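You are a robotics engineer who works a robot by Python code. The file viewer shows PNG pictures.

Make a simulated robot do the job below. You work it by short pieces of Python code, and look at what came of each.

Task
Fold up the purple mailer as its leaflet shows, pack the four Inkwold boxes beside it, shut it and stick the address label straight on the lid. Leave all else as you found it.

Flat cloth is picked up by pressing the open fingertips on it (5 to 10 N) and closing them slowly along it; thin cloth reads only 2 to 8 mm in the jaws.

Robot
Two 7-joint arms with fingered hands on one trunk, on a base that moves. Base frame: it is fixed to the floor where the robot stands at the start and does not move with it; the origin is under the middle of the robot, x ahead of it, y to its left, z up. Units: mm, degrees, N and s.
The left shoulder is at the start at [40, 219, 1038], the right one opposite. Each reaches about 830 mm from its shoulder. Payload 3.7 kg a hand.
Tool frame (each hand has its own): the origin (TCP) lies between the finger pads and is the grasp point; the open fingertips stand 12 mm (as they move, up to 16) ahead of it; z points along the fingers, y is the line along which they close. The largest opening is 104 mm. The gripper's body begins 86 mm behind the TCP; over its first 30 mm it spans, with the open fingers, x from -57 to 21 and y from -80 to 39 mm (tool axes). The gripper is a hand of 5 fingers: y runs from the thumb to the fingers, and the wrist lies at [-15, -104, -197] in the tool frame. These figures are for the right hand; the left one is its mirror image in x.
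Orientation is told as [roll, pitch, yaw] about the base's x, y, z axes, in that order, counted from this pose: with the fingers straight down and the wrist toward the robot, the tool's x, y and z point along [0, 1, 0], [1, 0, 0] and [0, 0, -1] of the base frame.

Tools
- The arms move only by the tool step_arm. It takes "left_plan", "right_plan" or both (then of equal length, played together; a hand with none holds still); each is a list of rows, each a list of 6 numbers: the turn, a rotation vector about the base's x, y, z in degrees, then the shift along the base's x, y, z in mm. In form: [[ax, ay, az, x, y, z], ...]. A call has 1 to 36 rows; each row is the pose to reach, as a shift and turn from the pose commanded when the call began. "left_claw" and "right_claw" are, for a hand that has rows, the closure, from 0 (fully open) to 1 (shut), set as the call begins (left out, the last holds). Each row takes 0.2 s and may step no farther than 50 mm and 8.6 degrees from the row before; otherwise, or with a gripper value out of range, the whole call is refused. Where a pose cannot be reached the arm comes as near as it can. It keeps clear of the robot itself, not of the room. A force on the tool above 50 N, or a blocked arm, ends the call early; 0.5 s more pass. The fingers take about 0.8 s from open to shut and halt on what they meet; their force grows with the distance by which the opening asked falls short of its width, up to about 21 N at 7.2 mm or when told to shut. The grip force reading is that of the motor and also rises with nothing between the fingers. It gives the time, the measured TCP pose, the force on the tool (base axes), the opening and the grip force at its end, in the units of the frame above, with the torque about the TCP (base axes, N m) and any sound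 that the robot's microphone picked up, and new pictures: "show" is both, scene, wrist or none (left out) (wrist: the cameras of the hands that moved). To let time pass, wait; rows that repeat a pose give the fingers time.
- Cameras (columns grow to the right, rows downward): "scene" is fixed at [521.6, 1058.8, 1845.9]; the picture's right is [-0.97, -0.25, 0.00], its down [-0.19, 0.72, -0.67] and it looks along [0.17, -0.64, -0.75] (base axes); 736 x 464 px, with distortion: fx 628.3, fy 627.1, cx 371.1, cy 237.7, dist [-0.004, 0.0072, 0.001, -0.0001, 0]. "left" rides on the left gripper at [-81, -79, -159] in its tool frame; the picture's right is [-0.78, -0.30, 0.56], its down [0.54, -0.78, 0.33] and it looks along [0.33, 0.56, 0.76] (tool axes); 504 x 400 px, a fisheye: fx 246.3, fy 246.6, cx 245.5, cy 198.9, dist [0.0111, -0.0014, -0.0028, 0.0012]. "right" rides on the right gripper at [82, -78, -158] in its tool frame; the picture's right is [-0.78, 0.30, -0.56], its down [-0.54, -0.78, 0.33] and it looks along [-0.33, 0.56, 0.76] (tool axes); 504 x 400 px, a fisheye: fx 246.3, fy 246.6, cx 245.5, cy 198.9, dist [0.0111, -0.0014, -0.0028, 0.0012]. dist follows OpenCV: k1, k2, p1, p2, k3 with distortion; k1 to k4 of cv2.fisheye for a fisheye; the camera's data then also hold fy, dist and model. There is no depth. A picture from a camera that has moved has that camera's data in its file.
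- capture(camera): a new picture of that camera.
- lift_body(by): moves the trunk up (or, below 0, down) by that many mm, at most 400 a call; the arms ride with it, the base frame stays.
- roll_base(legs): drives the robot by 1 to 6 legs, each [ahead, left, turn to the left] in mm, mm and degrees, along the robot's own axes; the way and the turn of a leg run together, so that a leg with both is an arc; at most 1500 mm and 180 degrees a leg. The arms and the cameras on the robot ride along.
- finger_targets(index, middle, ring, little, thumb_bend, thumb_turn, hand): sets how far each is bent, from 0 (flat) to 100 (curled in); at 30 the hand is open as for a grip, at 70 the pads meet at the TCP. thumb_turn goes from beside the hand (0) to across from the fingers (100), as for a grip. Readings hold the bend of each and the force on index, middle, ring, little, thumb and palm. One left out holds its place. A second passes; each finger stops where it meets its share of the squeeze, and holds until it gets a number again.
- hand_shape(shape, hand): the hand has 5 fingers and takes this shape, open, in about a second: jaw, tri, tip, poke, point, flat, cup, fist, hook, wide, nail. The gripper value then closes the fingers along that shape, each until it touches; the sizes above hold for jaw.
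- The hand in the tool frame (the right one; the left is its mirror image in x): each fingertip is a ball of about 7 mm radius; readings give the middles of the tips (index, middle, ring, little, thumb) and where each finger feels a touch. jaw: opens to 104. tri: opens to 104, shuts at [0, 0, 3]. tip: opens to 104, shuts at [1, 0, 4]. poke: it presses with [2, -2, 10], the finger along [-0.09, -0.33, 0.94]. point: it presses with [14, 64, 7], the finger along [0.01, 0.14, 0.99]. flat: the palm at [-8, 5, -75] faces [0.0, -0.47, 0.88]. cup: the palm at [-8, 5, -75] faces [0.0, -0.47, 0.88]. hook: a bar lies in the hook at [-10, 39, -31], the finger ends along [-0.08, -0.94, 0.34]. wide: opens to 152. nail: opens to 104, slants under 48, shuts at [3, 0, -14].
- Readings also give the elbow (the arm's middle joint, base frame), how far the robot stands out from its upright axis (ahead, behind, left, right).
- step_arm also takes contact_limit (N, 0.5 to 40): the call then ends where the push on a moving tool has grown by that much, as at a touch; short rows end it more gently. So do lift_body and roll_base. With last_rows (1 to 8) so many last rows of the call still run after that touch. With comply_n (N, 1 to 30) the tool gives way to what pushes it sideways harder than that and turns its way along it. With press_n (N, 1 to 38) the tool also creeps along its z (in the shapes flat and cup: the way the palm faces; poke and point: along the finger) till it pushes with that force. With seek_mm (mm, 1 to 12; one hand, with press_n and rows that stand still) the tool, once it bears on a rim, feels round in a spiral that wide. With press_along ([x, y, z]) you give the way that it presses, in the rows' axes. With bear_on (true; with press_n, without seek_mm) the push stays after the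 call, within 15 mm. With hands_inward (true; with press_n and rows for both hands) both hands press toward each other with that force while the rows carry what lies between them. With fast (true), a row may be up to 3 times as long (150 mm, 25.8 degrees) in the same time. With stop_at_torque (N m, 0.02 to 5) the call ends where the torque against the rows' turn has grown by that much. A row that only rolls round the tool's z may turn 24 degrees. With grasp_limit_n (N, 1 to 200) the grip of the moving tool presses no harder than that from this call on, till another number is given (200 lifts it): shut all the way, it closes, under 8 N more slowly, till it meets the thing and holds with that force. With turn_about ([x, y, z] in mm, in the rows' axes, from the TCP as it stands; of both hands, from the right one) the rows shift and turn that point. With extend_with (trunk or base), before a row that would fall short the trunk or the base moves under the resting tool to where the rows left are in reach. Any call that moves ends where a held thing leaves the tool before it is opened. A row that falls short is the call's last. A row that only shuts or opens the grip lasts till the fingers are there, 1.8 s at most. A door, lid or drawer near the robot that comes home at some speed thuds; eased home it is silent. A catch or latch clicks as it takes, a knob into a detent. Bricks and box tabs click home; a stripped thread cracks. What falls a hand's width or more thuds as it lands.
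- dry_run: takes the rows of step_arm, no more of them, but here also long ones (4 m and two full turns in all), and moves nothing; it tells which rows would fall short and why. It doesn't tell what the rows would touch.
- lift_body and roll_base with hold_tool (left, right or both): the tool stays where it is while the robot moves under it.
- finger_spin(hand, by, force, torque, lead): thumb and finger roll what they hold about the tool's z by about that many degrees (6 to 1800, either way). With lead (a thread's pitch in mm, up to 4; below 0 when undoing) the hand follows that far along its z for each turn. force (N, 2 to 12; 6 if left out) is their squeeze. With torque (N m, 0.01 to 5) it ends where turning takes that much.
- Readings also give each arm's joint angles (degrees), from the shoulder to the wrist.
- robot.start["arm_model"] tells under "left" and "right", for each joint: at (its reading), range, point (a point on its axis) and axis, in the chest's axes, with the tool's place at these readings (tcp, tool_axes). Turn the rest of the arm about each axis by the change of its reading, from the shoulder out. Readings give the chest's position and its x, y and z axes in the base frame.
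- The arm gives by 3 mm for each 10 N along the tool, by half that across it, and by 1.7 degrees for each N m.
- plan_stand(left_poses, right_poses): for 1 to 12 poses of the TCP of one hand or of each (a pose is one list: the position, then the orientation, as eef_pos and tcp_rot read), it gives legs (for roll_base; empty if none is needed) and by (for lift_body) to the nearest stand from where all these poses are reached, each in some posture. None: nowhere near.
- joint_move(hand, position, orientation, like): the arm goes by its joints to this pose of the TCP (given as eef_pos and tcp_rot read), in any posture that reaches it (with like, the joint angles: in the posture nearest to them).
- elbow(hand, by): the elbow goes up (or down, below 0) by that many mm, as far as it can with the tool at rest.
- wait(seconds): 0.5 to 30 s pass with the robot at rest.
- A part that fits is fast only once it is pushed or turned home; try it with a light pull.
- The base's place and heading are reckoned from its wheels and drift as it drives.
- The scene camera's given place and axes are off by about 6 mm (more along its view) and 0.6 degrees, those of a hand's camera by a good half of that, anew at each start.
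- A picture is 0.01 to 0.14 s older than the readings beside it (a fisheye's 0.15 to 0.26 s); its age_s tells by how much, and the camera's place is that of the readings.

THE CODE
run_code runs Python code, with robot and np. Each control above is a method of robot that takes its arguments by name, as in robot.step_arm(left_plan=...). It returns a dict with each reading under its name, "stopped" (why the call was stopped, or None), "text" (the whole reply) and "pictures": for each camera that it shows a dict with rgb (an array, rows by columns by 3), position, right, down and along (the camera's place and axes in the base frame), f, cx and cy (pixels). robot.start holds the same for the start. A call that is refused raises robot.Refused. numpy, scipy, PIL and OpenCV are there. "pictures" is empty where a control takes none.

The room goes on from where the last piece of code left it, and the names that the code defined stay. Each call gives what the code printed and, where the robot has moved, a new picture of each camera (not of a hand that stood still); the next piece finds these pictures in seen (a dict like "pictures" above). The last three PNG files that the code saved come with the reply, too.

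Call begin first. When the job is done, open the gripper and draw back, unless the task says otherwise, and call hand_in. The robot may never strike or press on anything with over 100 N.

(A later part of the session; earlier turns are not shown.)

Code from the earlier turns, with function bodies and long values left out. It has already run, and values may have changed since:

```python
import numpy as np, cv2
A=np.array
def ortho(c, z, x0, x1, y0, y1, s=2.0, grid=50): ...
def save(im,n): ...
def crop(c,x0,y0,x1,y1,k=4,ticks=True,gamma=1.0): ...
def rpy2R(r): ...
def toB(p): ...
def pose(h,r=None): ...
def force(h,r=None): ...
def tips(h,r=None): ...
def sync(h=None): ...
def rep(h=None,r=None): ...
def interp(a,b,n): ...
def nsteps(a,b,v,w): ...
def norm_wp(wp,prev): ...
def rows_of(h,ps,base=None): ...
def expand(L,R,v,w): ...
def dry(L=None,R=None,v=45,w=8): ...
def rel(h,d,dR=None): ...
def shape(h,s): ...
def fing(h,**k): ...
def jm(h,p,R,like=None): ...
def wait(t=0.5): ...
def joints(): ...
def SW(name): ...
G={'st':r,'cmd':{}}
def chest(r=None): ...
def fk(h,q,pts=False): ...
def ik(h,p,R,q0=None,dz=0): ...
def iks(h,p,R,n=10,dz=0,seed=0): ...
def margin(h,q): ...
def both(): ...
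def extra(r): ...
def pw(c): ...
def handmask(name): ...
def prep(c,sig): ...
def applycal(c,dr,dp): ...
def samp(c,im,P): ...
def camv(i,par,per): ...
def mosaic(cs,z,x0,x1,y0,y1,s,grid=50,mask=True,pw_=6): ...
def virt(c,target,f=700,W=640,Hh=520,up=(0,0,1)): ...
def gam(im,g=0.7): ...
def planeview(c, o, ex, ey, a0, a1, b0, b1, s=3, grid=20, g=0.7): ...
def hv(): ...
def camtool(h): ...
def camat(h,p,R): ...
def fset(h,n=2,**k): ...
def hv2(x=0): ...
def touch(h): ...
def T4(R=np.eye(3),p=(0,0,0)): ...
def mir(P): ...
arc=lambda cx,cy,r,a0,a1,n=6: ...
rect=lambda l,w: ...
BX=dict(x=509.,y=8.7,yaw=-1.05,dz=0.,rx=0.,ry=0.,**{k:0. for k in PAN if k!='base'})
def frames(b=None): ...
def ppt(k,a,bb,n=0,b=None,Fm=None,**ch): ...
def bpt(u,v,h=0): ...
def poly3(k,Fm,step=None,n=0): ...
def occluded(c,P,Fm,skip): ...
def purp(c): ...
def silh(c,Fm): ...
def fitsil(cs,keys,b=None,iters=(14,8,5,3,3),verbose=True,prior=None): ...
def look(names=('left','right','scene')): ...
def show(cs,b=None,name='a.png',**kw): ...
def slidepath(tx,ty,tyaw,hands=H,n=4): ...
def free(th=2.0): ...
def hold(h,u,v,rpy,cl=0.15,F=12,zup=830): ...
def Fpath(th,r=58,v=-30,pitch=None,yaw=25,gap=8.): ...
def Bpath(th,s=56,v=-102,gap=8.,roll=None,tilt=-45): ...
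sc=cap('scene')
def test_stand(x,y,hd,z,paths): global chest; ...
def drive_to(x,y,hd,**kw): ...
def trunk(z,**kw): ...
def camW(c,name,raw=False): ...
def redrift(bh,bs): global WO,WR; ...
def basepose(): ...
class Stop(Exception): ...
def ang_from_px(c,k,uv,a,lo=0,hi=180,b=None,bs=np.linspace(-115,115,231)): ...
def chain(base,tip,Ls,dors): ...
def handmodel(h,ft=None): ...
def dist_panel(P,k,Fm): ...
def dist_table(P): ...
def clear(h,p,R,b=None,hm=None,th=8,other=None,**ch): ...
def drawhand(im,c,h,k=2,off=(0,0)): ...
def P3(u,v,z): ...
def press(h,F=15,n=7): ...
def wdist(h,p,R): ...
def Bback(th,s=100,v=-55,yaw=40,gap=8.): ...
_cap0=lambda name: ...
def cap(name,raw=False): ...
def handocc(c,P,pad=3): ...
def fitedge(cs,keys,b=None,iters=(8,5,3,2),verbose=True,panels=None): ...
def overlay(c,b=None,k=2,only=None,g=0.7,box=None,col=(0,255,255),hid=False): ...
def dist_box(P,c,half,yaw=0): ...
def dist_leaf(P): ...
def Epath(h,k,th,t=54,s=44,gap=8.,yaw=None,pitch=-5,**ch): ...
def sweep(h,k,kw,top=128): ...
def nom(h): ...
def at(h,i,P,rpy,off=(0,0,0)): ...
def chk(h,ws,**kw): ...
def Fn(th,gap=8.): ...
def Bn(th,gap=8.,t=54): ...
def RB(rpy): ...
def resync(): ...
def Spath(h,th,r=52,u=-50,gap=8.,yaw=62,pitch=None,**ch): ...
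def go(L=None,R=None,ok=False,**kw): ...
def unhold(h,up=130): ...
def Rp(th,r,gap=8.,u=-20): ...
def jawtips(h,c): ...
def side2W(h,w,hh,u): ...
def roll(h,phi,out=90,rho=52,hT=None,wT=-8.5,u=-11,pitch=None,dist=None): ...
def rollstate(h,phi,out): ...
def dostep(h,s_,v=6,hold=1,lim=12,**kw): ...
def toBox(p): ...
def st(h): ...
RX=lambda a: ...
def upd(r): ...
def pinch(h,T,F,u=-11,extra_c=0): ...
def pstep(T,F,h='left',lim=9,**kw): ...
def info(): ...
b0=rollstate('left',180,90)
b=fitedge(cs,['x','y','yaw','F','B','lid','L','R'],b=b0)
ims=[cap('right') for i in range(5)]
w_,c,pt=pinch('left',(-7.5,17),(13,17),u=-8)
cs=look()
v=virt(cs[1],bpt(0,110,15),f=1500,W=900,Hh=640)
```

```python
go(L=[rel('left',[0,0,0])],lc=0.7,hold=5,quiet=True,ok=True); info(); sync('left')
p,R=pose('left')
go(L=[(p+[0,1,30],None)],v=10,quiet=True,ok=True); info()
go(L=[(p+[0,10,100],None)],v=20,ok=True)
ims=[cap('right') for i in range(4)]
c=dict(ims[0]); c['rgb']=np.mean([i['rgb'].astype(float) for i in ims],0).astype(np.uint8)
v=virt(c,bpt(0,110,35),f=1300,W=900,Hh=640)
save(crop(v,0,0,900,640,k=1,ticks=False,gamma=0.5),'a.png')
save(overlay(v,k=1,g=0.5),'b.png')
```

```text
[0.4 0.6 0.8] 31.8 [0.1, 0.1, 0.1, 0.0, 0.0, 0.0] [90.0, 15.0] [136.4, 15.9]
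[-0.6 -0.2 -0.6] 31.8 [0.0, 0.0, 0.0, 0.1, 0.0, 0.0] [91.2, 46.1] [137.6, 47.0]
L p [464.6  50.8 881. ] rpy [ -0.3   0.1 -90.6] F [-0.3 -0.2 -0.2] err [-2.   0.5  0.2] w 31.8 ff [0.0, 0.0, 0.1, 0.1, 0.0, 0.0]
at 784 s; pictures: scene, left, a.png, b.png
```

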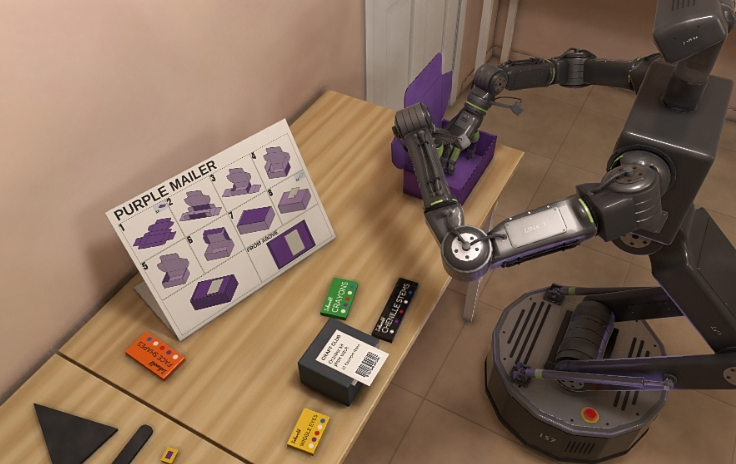

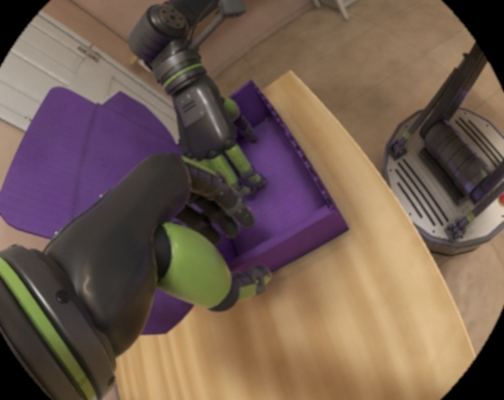

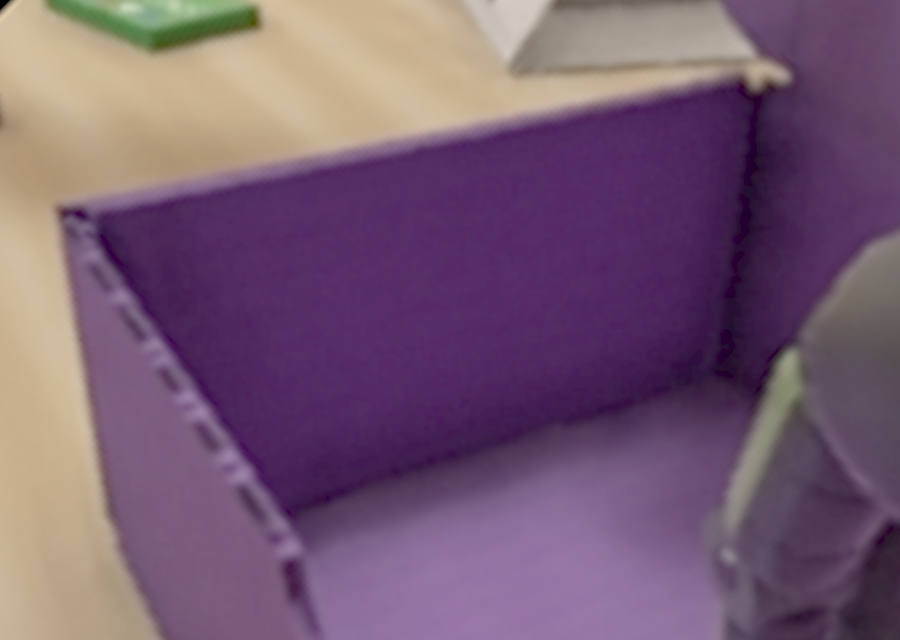

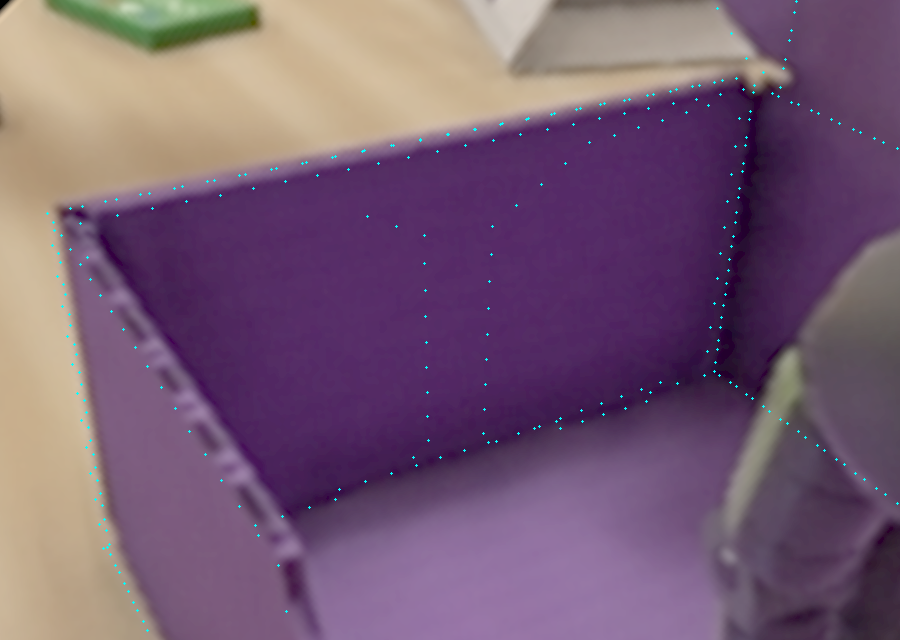

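```python
go(L=[rel('left',[0,0,0])],lc=0.9,hold=4,quiet=True); nom('left')
Pm=bpt(0,112.0,74+7)
w_=at('left',1,Pm+[0,0,12],RB([0,0,-90]))
go(L=[w_],v=15,quiet=True,hold=1); info()
r=go(L=[rel('left',[0,0,-20])],v=4,contact_limit=2); info(); touch('left')
h0=toBox(pose('left')[0])
go(L=[rel('left',[0,0,0])],hold=7,press_n=14,press_along=[0,0,-1]); info(); touch('left')
print(h0,toBox(pose('left')[0]))
ims=[cap('right') for i in range(4)]
c=dict(ims[0]); c['rgb']=np.mean([i['rgb'].astype(float) for i in ims],0).astype(np.uint8)
v=virt(c,bpt(0,110,35),f=1300,W=900,Hh=640)
save(crop(v,0,0,900,640,k=1,ticks=False,gamma=0.5),'a.png')
```

```text
left tips [[-5.8, 11.9, 3.5], [11.1, 12.2, 3.9], [28.3, 12.9, 0.0], [41.8, 14.5, -11.3], [0.1, -13.0, 2.9]]
[ 0.  -0.5  0. ] 10.3 [0.0, 0.0, 0.1, 0.0, 0.0, 0.1] [112.3, 94.0] [137.3, 94.7]
  >> stopped in row 4 (left hand): the force on the tool changed by as much as was asked; the commanded pose now lies on the row's line, as far along as the tool got
L p [460.3  52.5 848.2] rpy [  0.1   0.2 -90.7] F [ 0.7 -0.2  0.3] err [0. 0. 0.] w 10.8 ff [0.4, 0.1, 0.0, 0.1, 0.1, 0.1]
[ 0.7 -0.2  0.3] 10.8 [0.4, 0.1, 0.0, 0.1, 0.1, 0.1] [113.8, 82.9] [138.7, 83.6]
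  left index tool [-9.6, 13.2, 11.8] W [450.5  39.5 836.3]
L p [459.9  51.7 848.3] rpy [  0.4  -0.5 -90.7] F [-0.8  1.3 16. ] err [0. 0. 0.] w 10.2 ff [15.2, 0.3, 0.0, 0.1, 0.0, 0.1]
[-0.8  1.3 16. ] 10.2 [15.2, 0.3, 0.0, 0.1, 0.0, 0.1] [113.4, 83.0] [137.9, 83.6]
  left index tool [-11.0, 11.8, 12.2] W [448.9  39.9 836.1]
  left middle tool [6.9, 11.5, 11.7] W [466.8  40.  836.7]
[-13.  125.7  86.5] [-13.4 124.9  86.6]
at 790 s; pictures: scene, left, a.png
```

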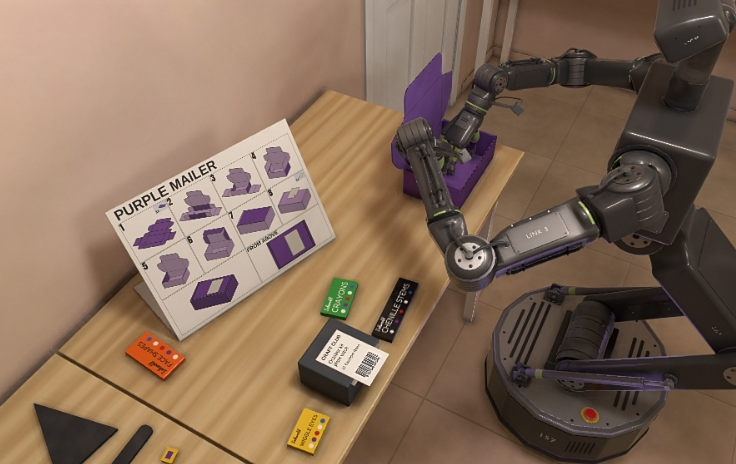

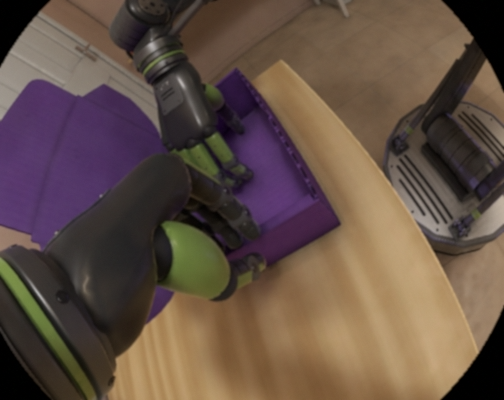

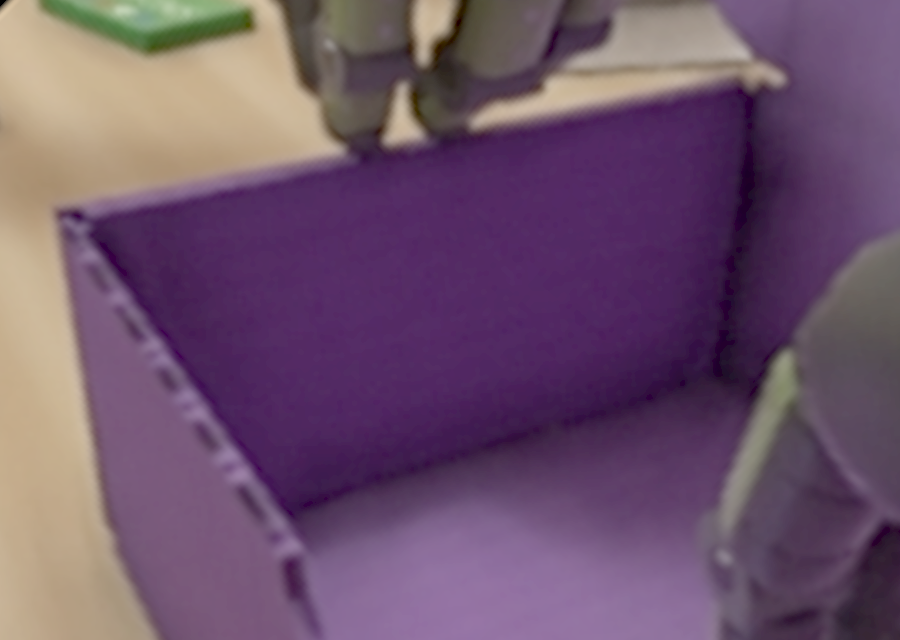

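```python
unhold('left',60)
go(L=[(A([440,120,960.]),RB([0,0,-80]))],v=25,w=5)
unhold('right',115)
go(R=[rel('right',[0,0,0])],rc=0.9,hold=5,quiet=True); nom('right')
cs=look(); b=fitedge(cs,['x','y','yaw','F','B','lid','L','R']); BX.update({k:b[k] for k in ['x','y','yaw','F','B','lid']})
Pm=bpt(0,-112.0,74+7)
w_=at('right',1,Pm+[0,0,12],RB([0,0,90]))
go(R=[(w_[0]+[0,0,25],w_[1]),w_],v=20,w=5,quiet=True,hold=1)
r=go(R=[rel('right',[0,0,-20])],v=4,contact_limit=2); touch('right')
go(R=[rel('right',[0,0,0])],hold=7,press_n=14,press_along=[0,0,-1]); touch('right')
print([toBox(t).round(1).tolist() for t in tips('right')])
unhold('right',90)
cs=look(); show(cs)
```

```text
L p [438.7 121.6 961.9] rpy [ -0.1   0.1 -80.7] F [-0.3  0.4 -0.4] err [-1.3  1.6  1.9] w 10.3 ff [0.0, 0.1, 0.1, 0.0, 0.1, 0.0]
right tips [[6.4, 12.4, 3.6], [-11.7, 11.9, 3.9], [-26.7, 13.0, 1.1], [-41.8, 15.0, -11.7], [0.2, -13.1, 3.0]]
efit x=472.3(0.1) y=-76.6(0.2) yaw=-0.8(0.1) F=90.4(0.2) B=87.5(0.3) lid=-1.1(0.4) L=93.4(0.3) R=90.2(0.2) med 0.48 n 1009
  >> stopped in row 4 (right hand): the force on the tool changed by as much as was asked; the commanded pose now lies on the row's line, as far along as the tool got
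R p [ 461.  -199.4  848.4] rpy [ 0.   0.2 89.2] F [ 0.9  0.  -0.7] err [0. 0. 0.] w 10.6 ff [0.2, 0.0, 0.1, 0.0, 0.0, 0.1]
right no touch
R p [ 459.9 -197.4  847.6] rpy [-0.2 -0.4 89.4] F [-1.7 -0.3 13.9] err [0. 0. 0.] w 10.9 ff [11.3, 2.3, 0.1, 0.0, 0.0, 0.0]
  right index tool [10.4, 11.9, 10.7] W [ 449.6 -185.3  836.9]
  right middle tool [-6.1, 10.7, 12.1] W [ 466.1 -186.7  835.6]
[[-16.5, -109.8, 83.6], [0.4, -107.8, 81.9], [16.0, -107.8, 85.0], [31.1, -105.9, 97.9], [-10.8, -134.0, 82.8]]
at 809 s; pictures: scene, right, left, a.png, b.png, c.png
```

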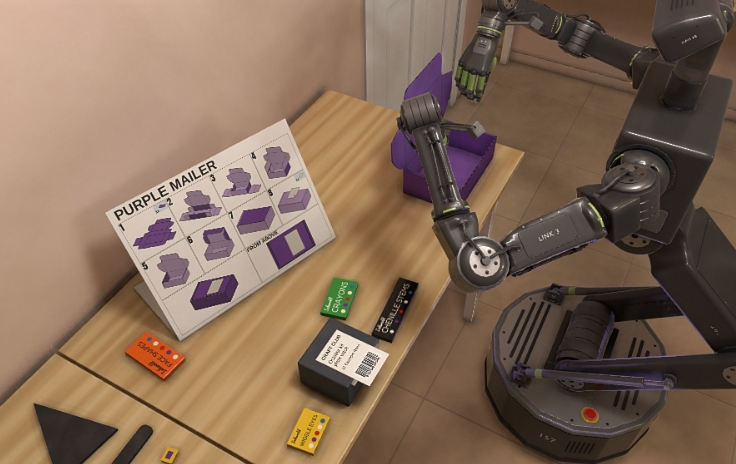

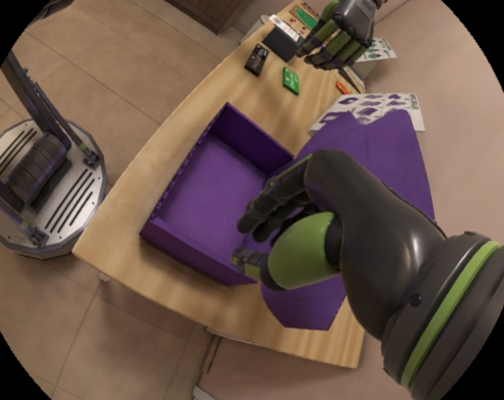

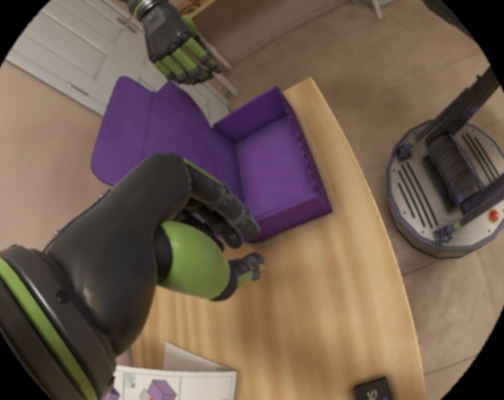

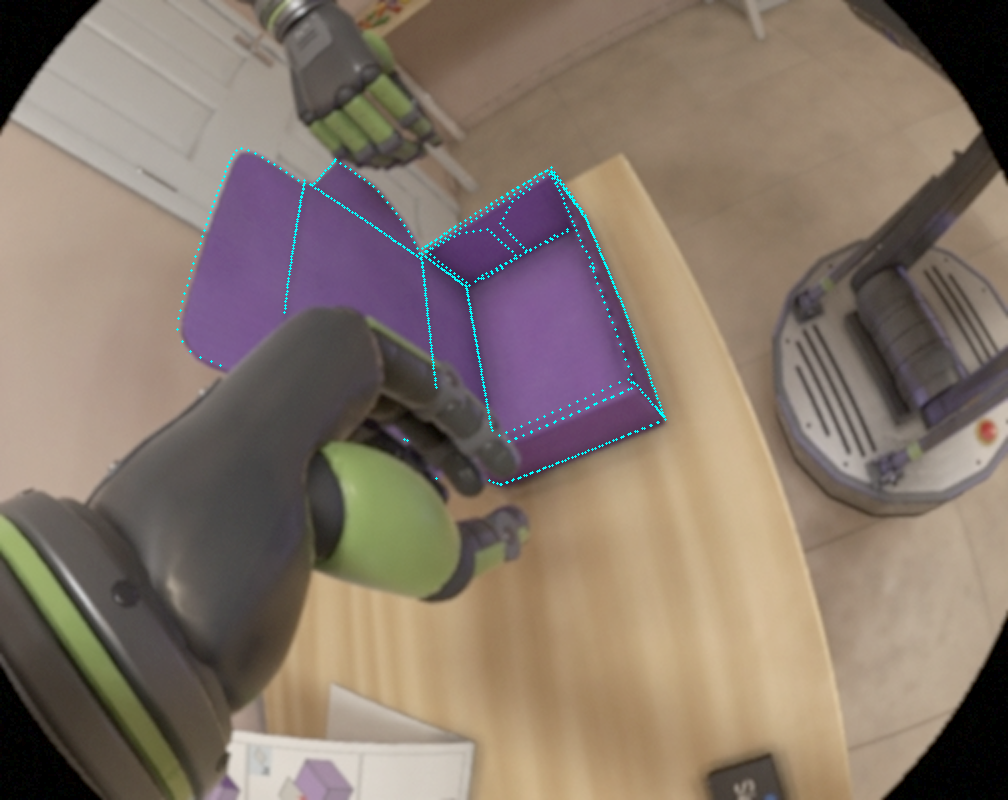

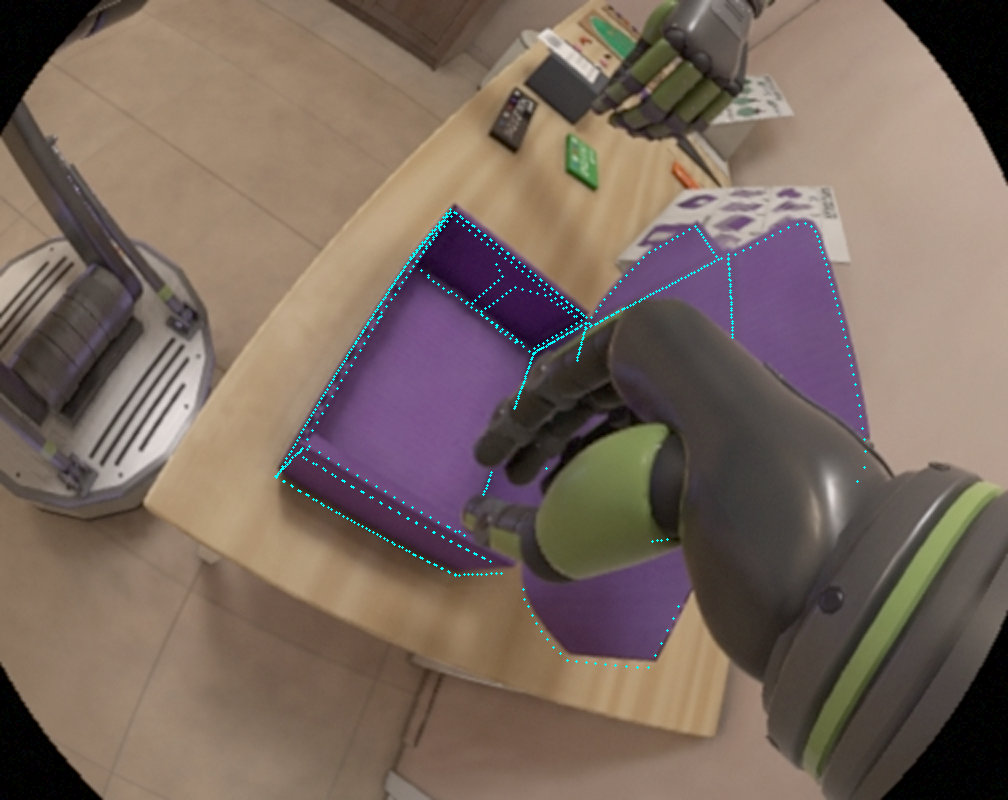

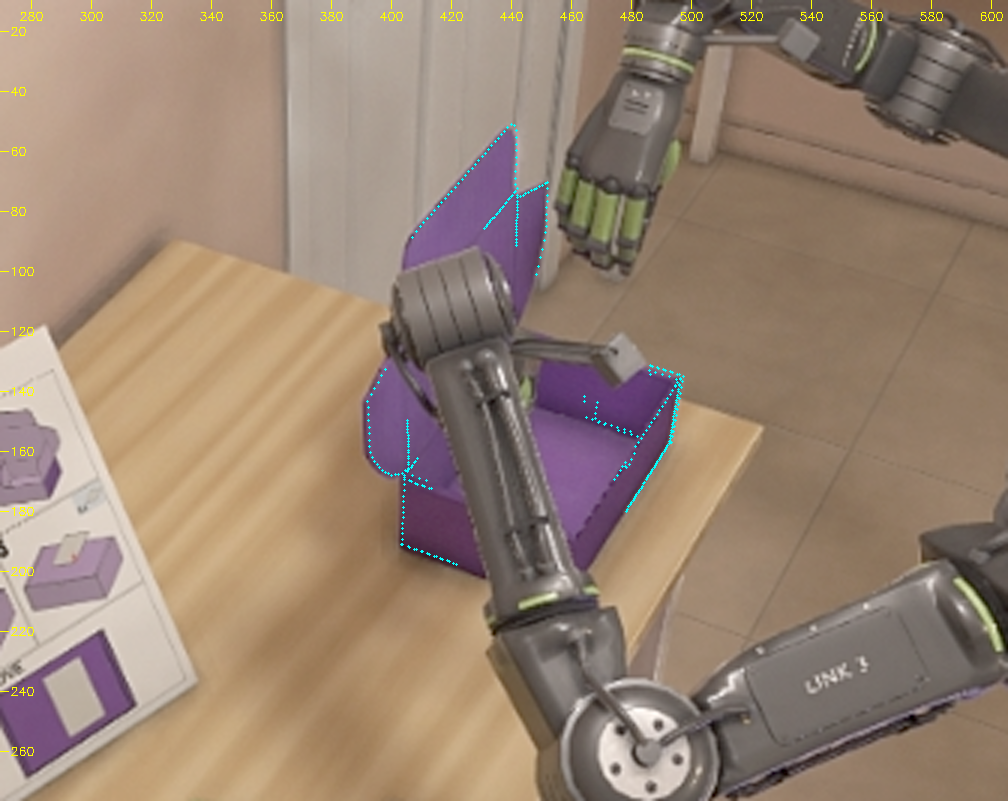

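```python
b=fitedge(cs,['x','y','yaw','F','B','lid']); BX.update({k:b[k] for k in ['x','y','yaw','F','B','lid']})
ws=[(A([400,250,950.]),rpy2R([0,0,-40])),(A([390,400,930.]),rpy2R([0,5,-15]))]
chk('left',ws)
go(L=ws,v=35,w=7,lc=0.3,hold=2); print(G['st']['left_joint angles'])
wait(0.5); c1=cap('left')
save(ortho(c1,775,330,640,250,520,s=3,grid=20),'a.png')
ws=[(A([480,450,930.]),rpy2R([0,10,-5]))]
chk('left',ws)
go(L=ws,v=35,w=7,hold=2); wait(0.5); c2=cap('left')
save(ortho(c2,775,330,640,250,520,s=3,grid=20),'b.png')
```

```text
efit x=471.6(0.2) y=-72.2(0.2) yaw=-1.2(0.1) F=87.2(0.3) B=87.6(0.3) lid=-1.8(0.5) med 0.49 n 978
left clear: {}
   wrist dist 351 404
L p [388.9 399.  931.1] rpy [  0.1   5.4 -15.3] F [-0.4  0.3  0.5] err [-1.1 -1.   1.1] w 72.5 ff [0.0, 0.0, 0.1, 0.0, 0.0, 0.1]
[55.2, 101.5, -45.0, 105.4, 103.4, -67.1, -7.9]
left clear: {}
   wrist dist 418 499
L p [479.7 451.  930.7] rpy [-0.1  9.9 -5.1] F [-0.2 -0.8  0.2] err [-0.3  1.   0.7] w 72.8 ff [0.0, 0.0, 0.0, 0.0, 0.1, 0.0]
at 815 s; pictures: scene, left, a.png, b.png
```

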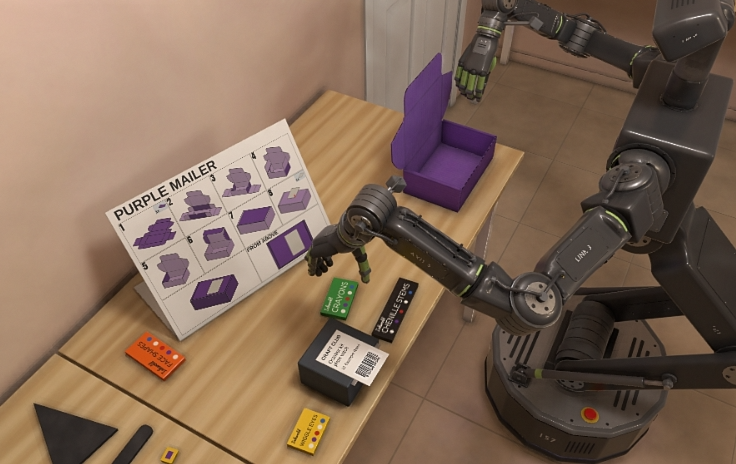

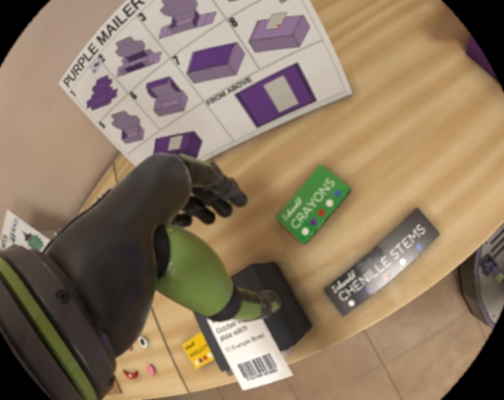

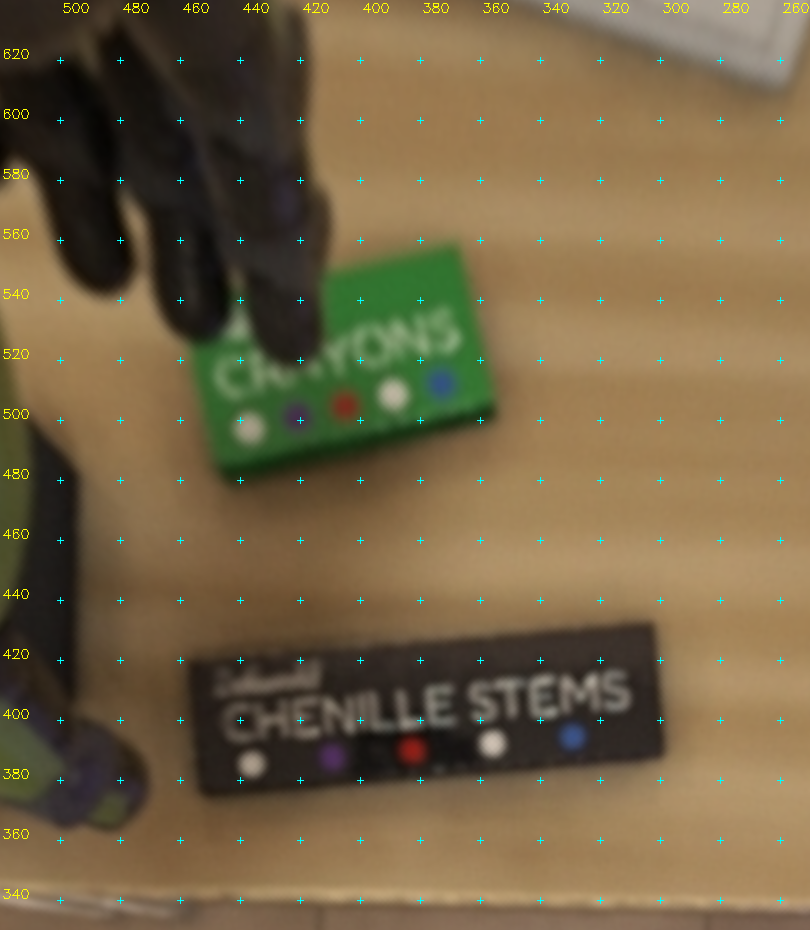

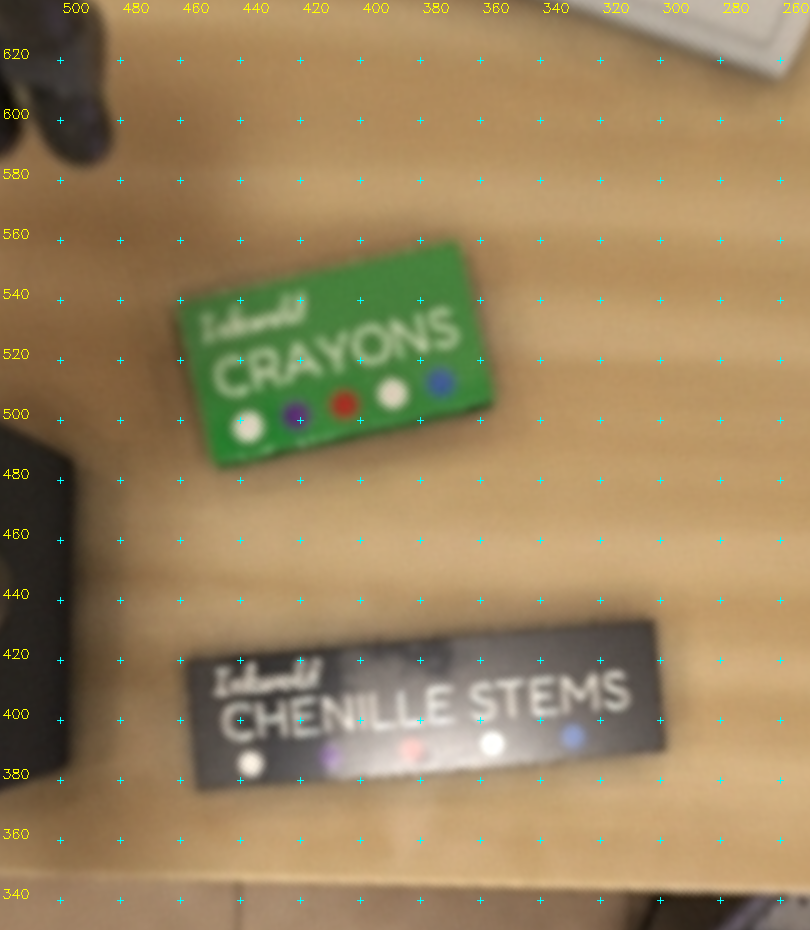

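```python
ws=[(A([430,560,960.]),rpy2R([0,5,5])),(A([420,680,945.]),rpy2R([0,5,20]))]
chk('left',ws)
go(L=ws[:1],v=35,w=7,hold=2); wait(0.5); c3=cap('left')
go(L=ws[1:],v=35,w=7,hold=2); wait(0.5); c4=cap('left'); print(G['st']['left_joint angles'])
sc=cap('scene')
save(ortho(c4,775,340,520,620,790,s=4,grid=20),'a.png')
save(ortho(sc,775,340,520,620,790,s=4,grid=20),'b.png')
save(ortho(sc,775,680,880,620,790,s=4,grid=20),'c.png')
```

```text
left clear: {}
   wrist dist 501 602
Traceback (most recent call last):
  File "code129", line 2, in <module>
    chk('left',ws)
    ~~~^^^^^^^^^^^
  File "code67", line 5, in chk
    if min(d)<236 or max(d)>598: raise Stop('reach')
                                 ^^^^^^^^^^^^^^^^^^^
Stop: reach
at 815 s; pictures: none, as the robot has not moved
```

```python
ws=[(A([420,560,960.]),rpy2R([0,5,5])),(A([400,670,945.]),rpy2R([0,0,25]))]
chk('left',ws)
go(L=ws[:1],v=35,w=7,hold=2); wait(0.5); c3=cap('left')
go(L=ws[1:],v=35,w=7,hold=2); wait(0.5); c4=cap('left'); print(G['st']['left_joint angles'])
sc=cap('scene')
save(ortho(c4,775,340,520,620,790,s=4,grid=20),'a.png')
save(ortho(sc,775,340,520,620,790,s=4,grid=20),'b.png')
save(ortho(sc,775,680,880,620,790,s=4,grid=20),'c.png')
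```

```text
left clear: {}
   wrist dist 500 563
L p [418.7 560.  960. ] rpy [0.1 5.1 5. ] F [-0.1  1.  -0.1] err [-1.3  0.  -0. ] w 72.8 ff [0.0, 0.0, 0.0, 0.0, 0.1, 0.1]
L p [400.5 667.7 945.2] rpy [-0.2  0.2 24.9] F [ 0.6  0.2 -0.1] err [ 0.5 -2.3  0.2] w 72.8 ff [0.0, 0.0, 0.0, 0.0, 0.0, 0.1]
[57.1, 87.8, -33.1, 54.7, 81.3, -72.2, -10.6]
at 819 s; pictures: scene, left, a.png, b.png, c.png
```

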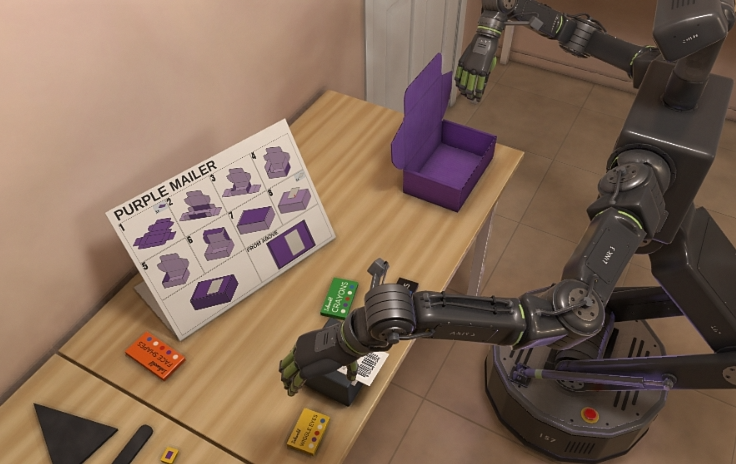

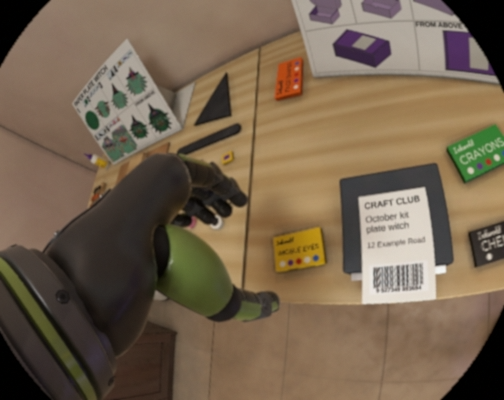

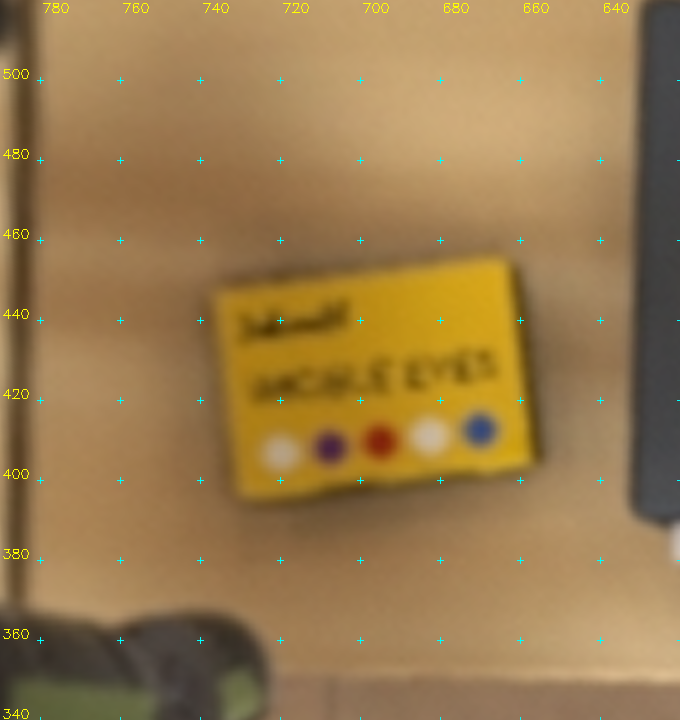

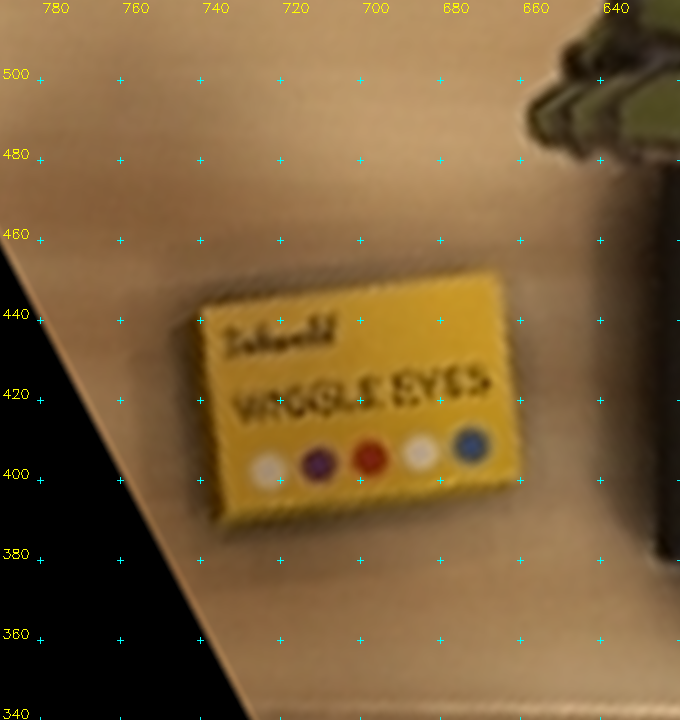

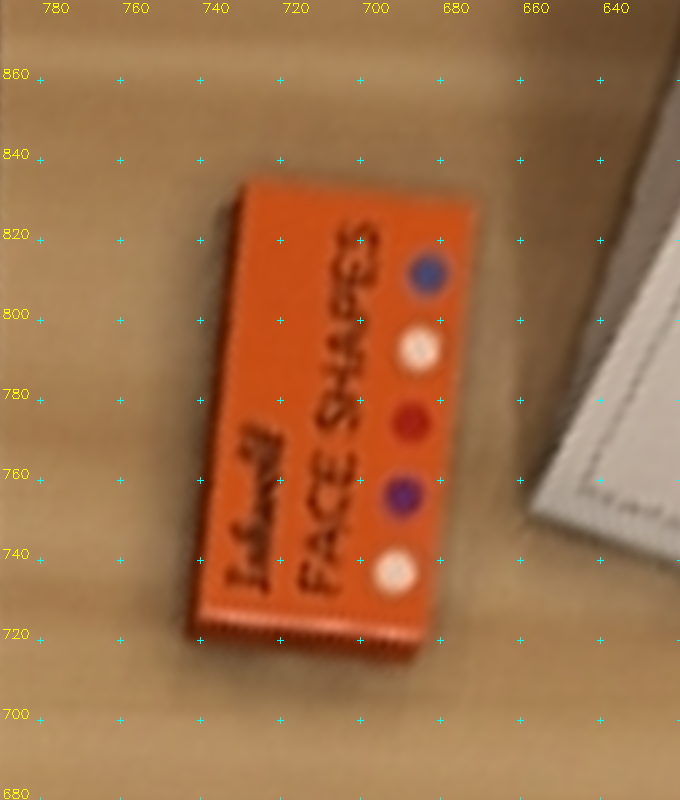

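```python
ITEM={'cray':dict(c=(522.7,407.8),yaw=12,w=55.6,l=96.3,h=15),'chen':dict(c=(404.8,378.2),yaw=5,w=43.8,l=156.6,h=15),'wig':dict(c=(425.6,696.6),yaw=6.3,w=51.6,l=74.3,h=14),'face':dict(c=(778,706),yaw=84,w=59,l=108,h=20)}
TZ=760.6
def claw_for(w): return float(np.clip(1-w/103.,0,1))
it=ITEM['cray']; Rg=rpy2R([0,0,it['yaw']]); pg=A([*it['c'],774.0])
ws=[(A([470,480,950.]),Rg),(pg+[0,0,130],Rg),(pg+[0,0,35],Rg)]
chk('left',ws)
go(L=ws,v=30,w=7,lc=claw_for(it['w']+24),hold=2); print(G['st']['left_joint angles'],[t.round(1).tolist() for t in tips('left')])
wait(0.5); c=cap('left')
save(ortho(c,775.5,450,600,330,490,s=4,grid=20),'a.png')
```

```text
left clear: {}
   wrist dist 450 552
L p [521.9 407.8 809.7] rpy [ 0.1  0.4 12.2] F [-0.4 -0.6  0.5] err [-0.8 -0.   0.7] w 80.8 ff [0.0, 0.0, 0.0, 0.0, 0.0, 0.0]
[44.7, 75.8, -43.6, 92.4, 62.7, -59.4, 29.5] [[569.9, 412.1, 805.1], [564.9, 428.3, 804.9], [562.9, 444.6, 809.4], [560.9, 460.6, 824.0], [475.0, 398.0, 807.0]]
at 823 s; pictures: scene, left, a.png
```

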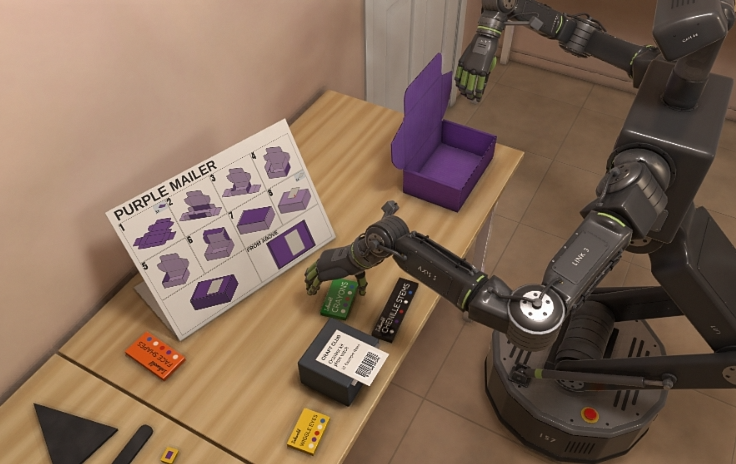

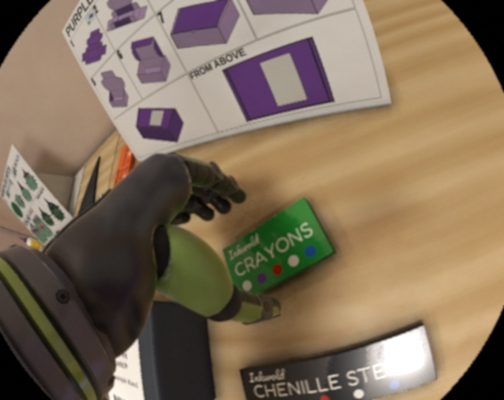

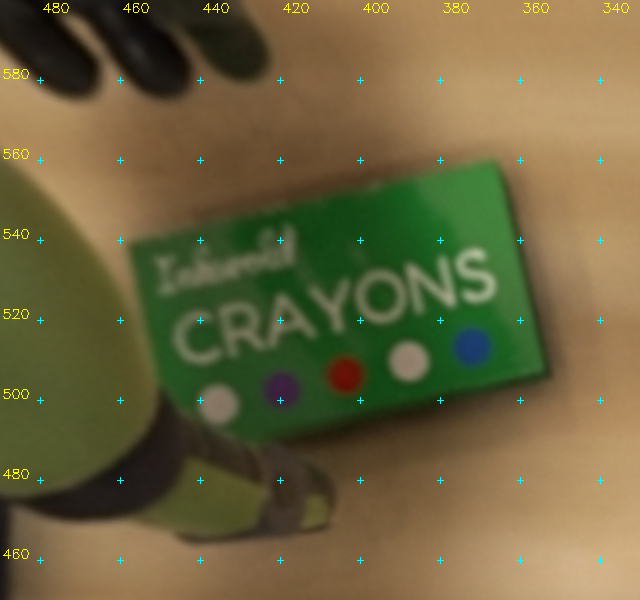

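```python
def grab(pg,Rg,lim=10,h='left'):
    K=h[0].upper()
    r=go(**{K:[(pg,Rg)]},v=6,contact_limit=3); touch(h)
    if r['stopped']:
        go(**{K:[rel(h,[0,0,1.5])]},v=4,quiet=True)
    r=go(**{K:[rel(h,[0,0,0])],K.lower()+'c':1.0},hold=5,grasp_limit_n=lim); touch(h)
    return r
grab(pg+[0,-1,0],Rg)
go(L=[rel('left',[0,0,25])],v=8,hold=1); touch('left')
wait(0.5); print(G['st']['left_mean force'])
```

```text
L p [522.  407.2 772.8] rpy [ 0.1  0.4 12.2] F [-0.1  1.1  0.6] err [-0.7  0.4 -1.2] w 80.8 ff [0.0, 0.0, 0.0, 0.1, 0.1, 0.0]
left no touch
L p [522.  407.2 773. ] rpy [ 0.1  0.3 12.2] F [-0.1 -0.4  0.9] err [-0.7  0.4 -1. ] w 50.7 ff [4.9, 3.7, 1.3, 0.0, 9.9, 0.0]
  left index tool [-5.4, 26.6, 3.5] W [549.1 407.5 769.4]
  left middle tool [10.9, 26.8, 3.5] W [545.9 423.5 769.4]
  left ring tool [28.2, 25.6, 2.3] W [541.  440.2 770.6]
  left thumb tool [-0.6, -29.5, 3.2] W [493.3 400.4 770. ]
L p [522.8 406.4 799.9] rpy [ 0.1  0.3 12.2] F [ 0.3 -0.1  0.4] err [ 0.1 -0.4  0.9] w 50.7 ff [4.9, 3.8, 1.2, 0.0, 10.0, 0.0]
  left index tool [-6.5, 27.9, 3.8] W [551.4 405.9 795.9]
  left middle tool [10.4, 27.1, 4.4] W [547.1 422.3 795.4]
  left ring tool [28.1, 26.1, 2.9] W [542.4 439.3 796.9]
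  left thumb tool [0.3, -29.3, 3.3] W [494.1 400.5 796.8]
[-0.26, 0.12, -0.47]
at 829 s; pictures: scene, left
```

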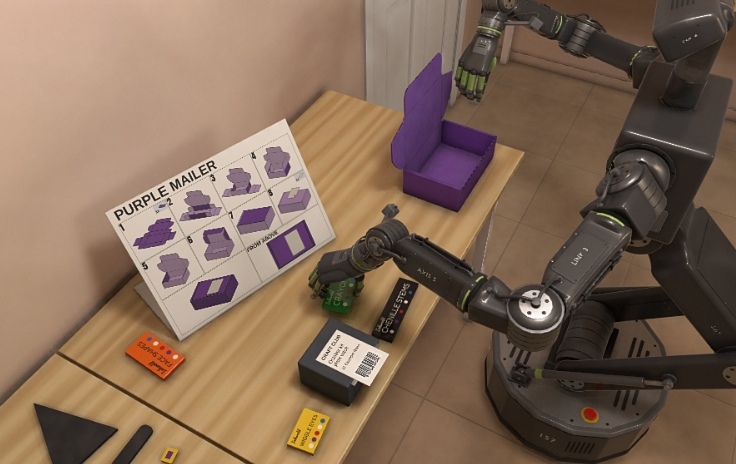

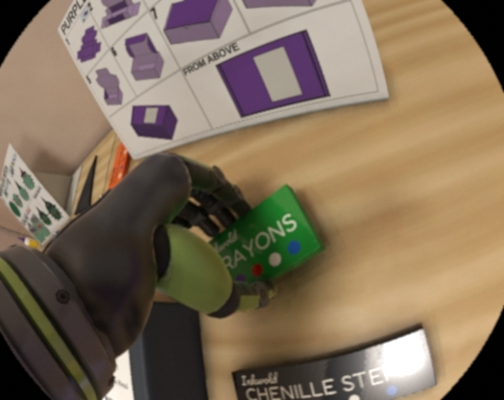

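```python
go(R=[(A([400,-330,960.]),rpy2R([0,0,60]))],v=30,w=6,quiet=True)
Rp=RB([0,0,-90]); pp=P3(5,-35,775.2)
ws=[(A([500,390,900.]),Rg),(A([450,200,900.]),rpy2R([0,0,-50])),(A([450,20,900.]),Rp),(pp+[-10,0,125],Rp),(pp+[0,0,100],Rp)]
chk('left',ws+[(pp+[0,0,5],Rp)],other=True)
go(L=ws,v=28,w=6,hold=1); print(G['st']['left_joint angles']); touch('left')
cs=look(); b=fitedge(cs,['x','y','yaw','F','B','lid']); show(cs,b)
```

```text
left clear: {}
   wrist dist 378 473
L p [ 476.  -107.5  876.7] rpy [ -0.1  -0.1 -91.2] F [-0.3 -0.1 -1.2] err [ 0.1 -0.2  1.5] w 50.4 ff [4.9, 3.4, 1.8, 0.0, 9.8, 0.1]
[71.4, 18.9, -58.1, 88.1, 87.9, -81.2, -28.0]
  left index tool [-6.6, 27.1, 3.3] W [ 468.8 -134.4  873.5]
  left middle tool [11.0, 25.5, 4.3] W [ 486.4 -133.2  872.4]
  left ring tool [27.0, 25.8, 4.9] W [ 502.4 -133.8  871.8]
  left thumb tool [-1.1, -28.6, 4.0] W [475.5 -78.9 872.7]
efit x=470.7(0.1) y=-72.3(0.2) yaw=-1.2(0.1) F=90.5(0.1) B=84.7(0.4) lid=1.9(0.5) med 0.42 n 937
at 838 s; pictures: scene, right, left, a.png, b.png, c.png
```

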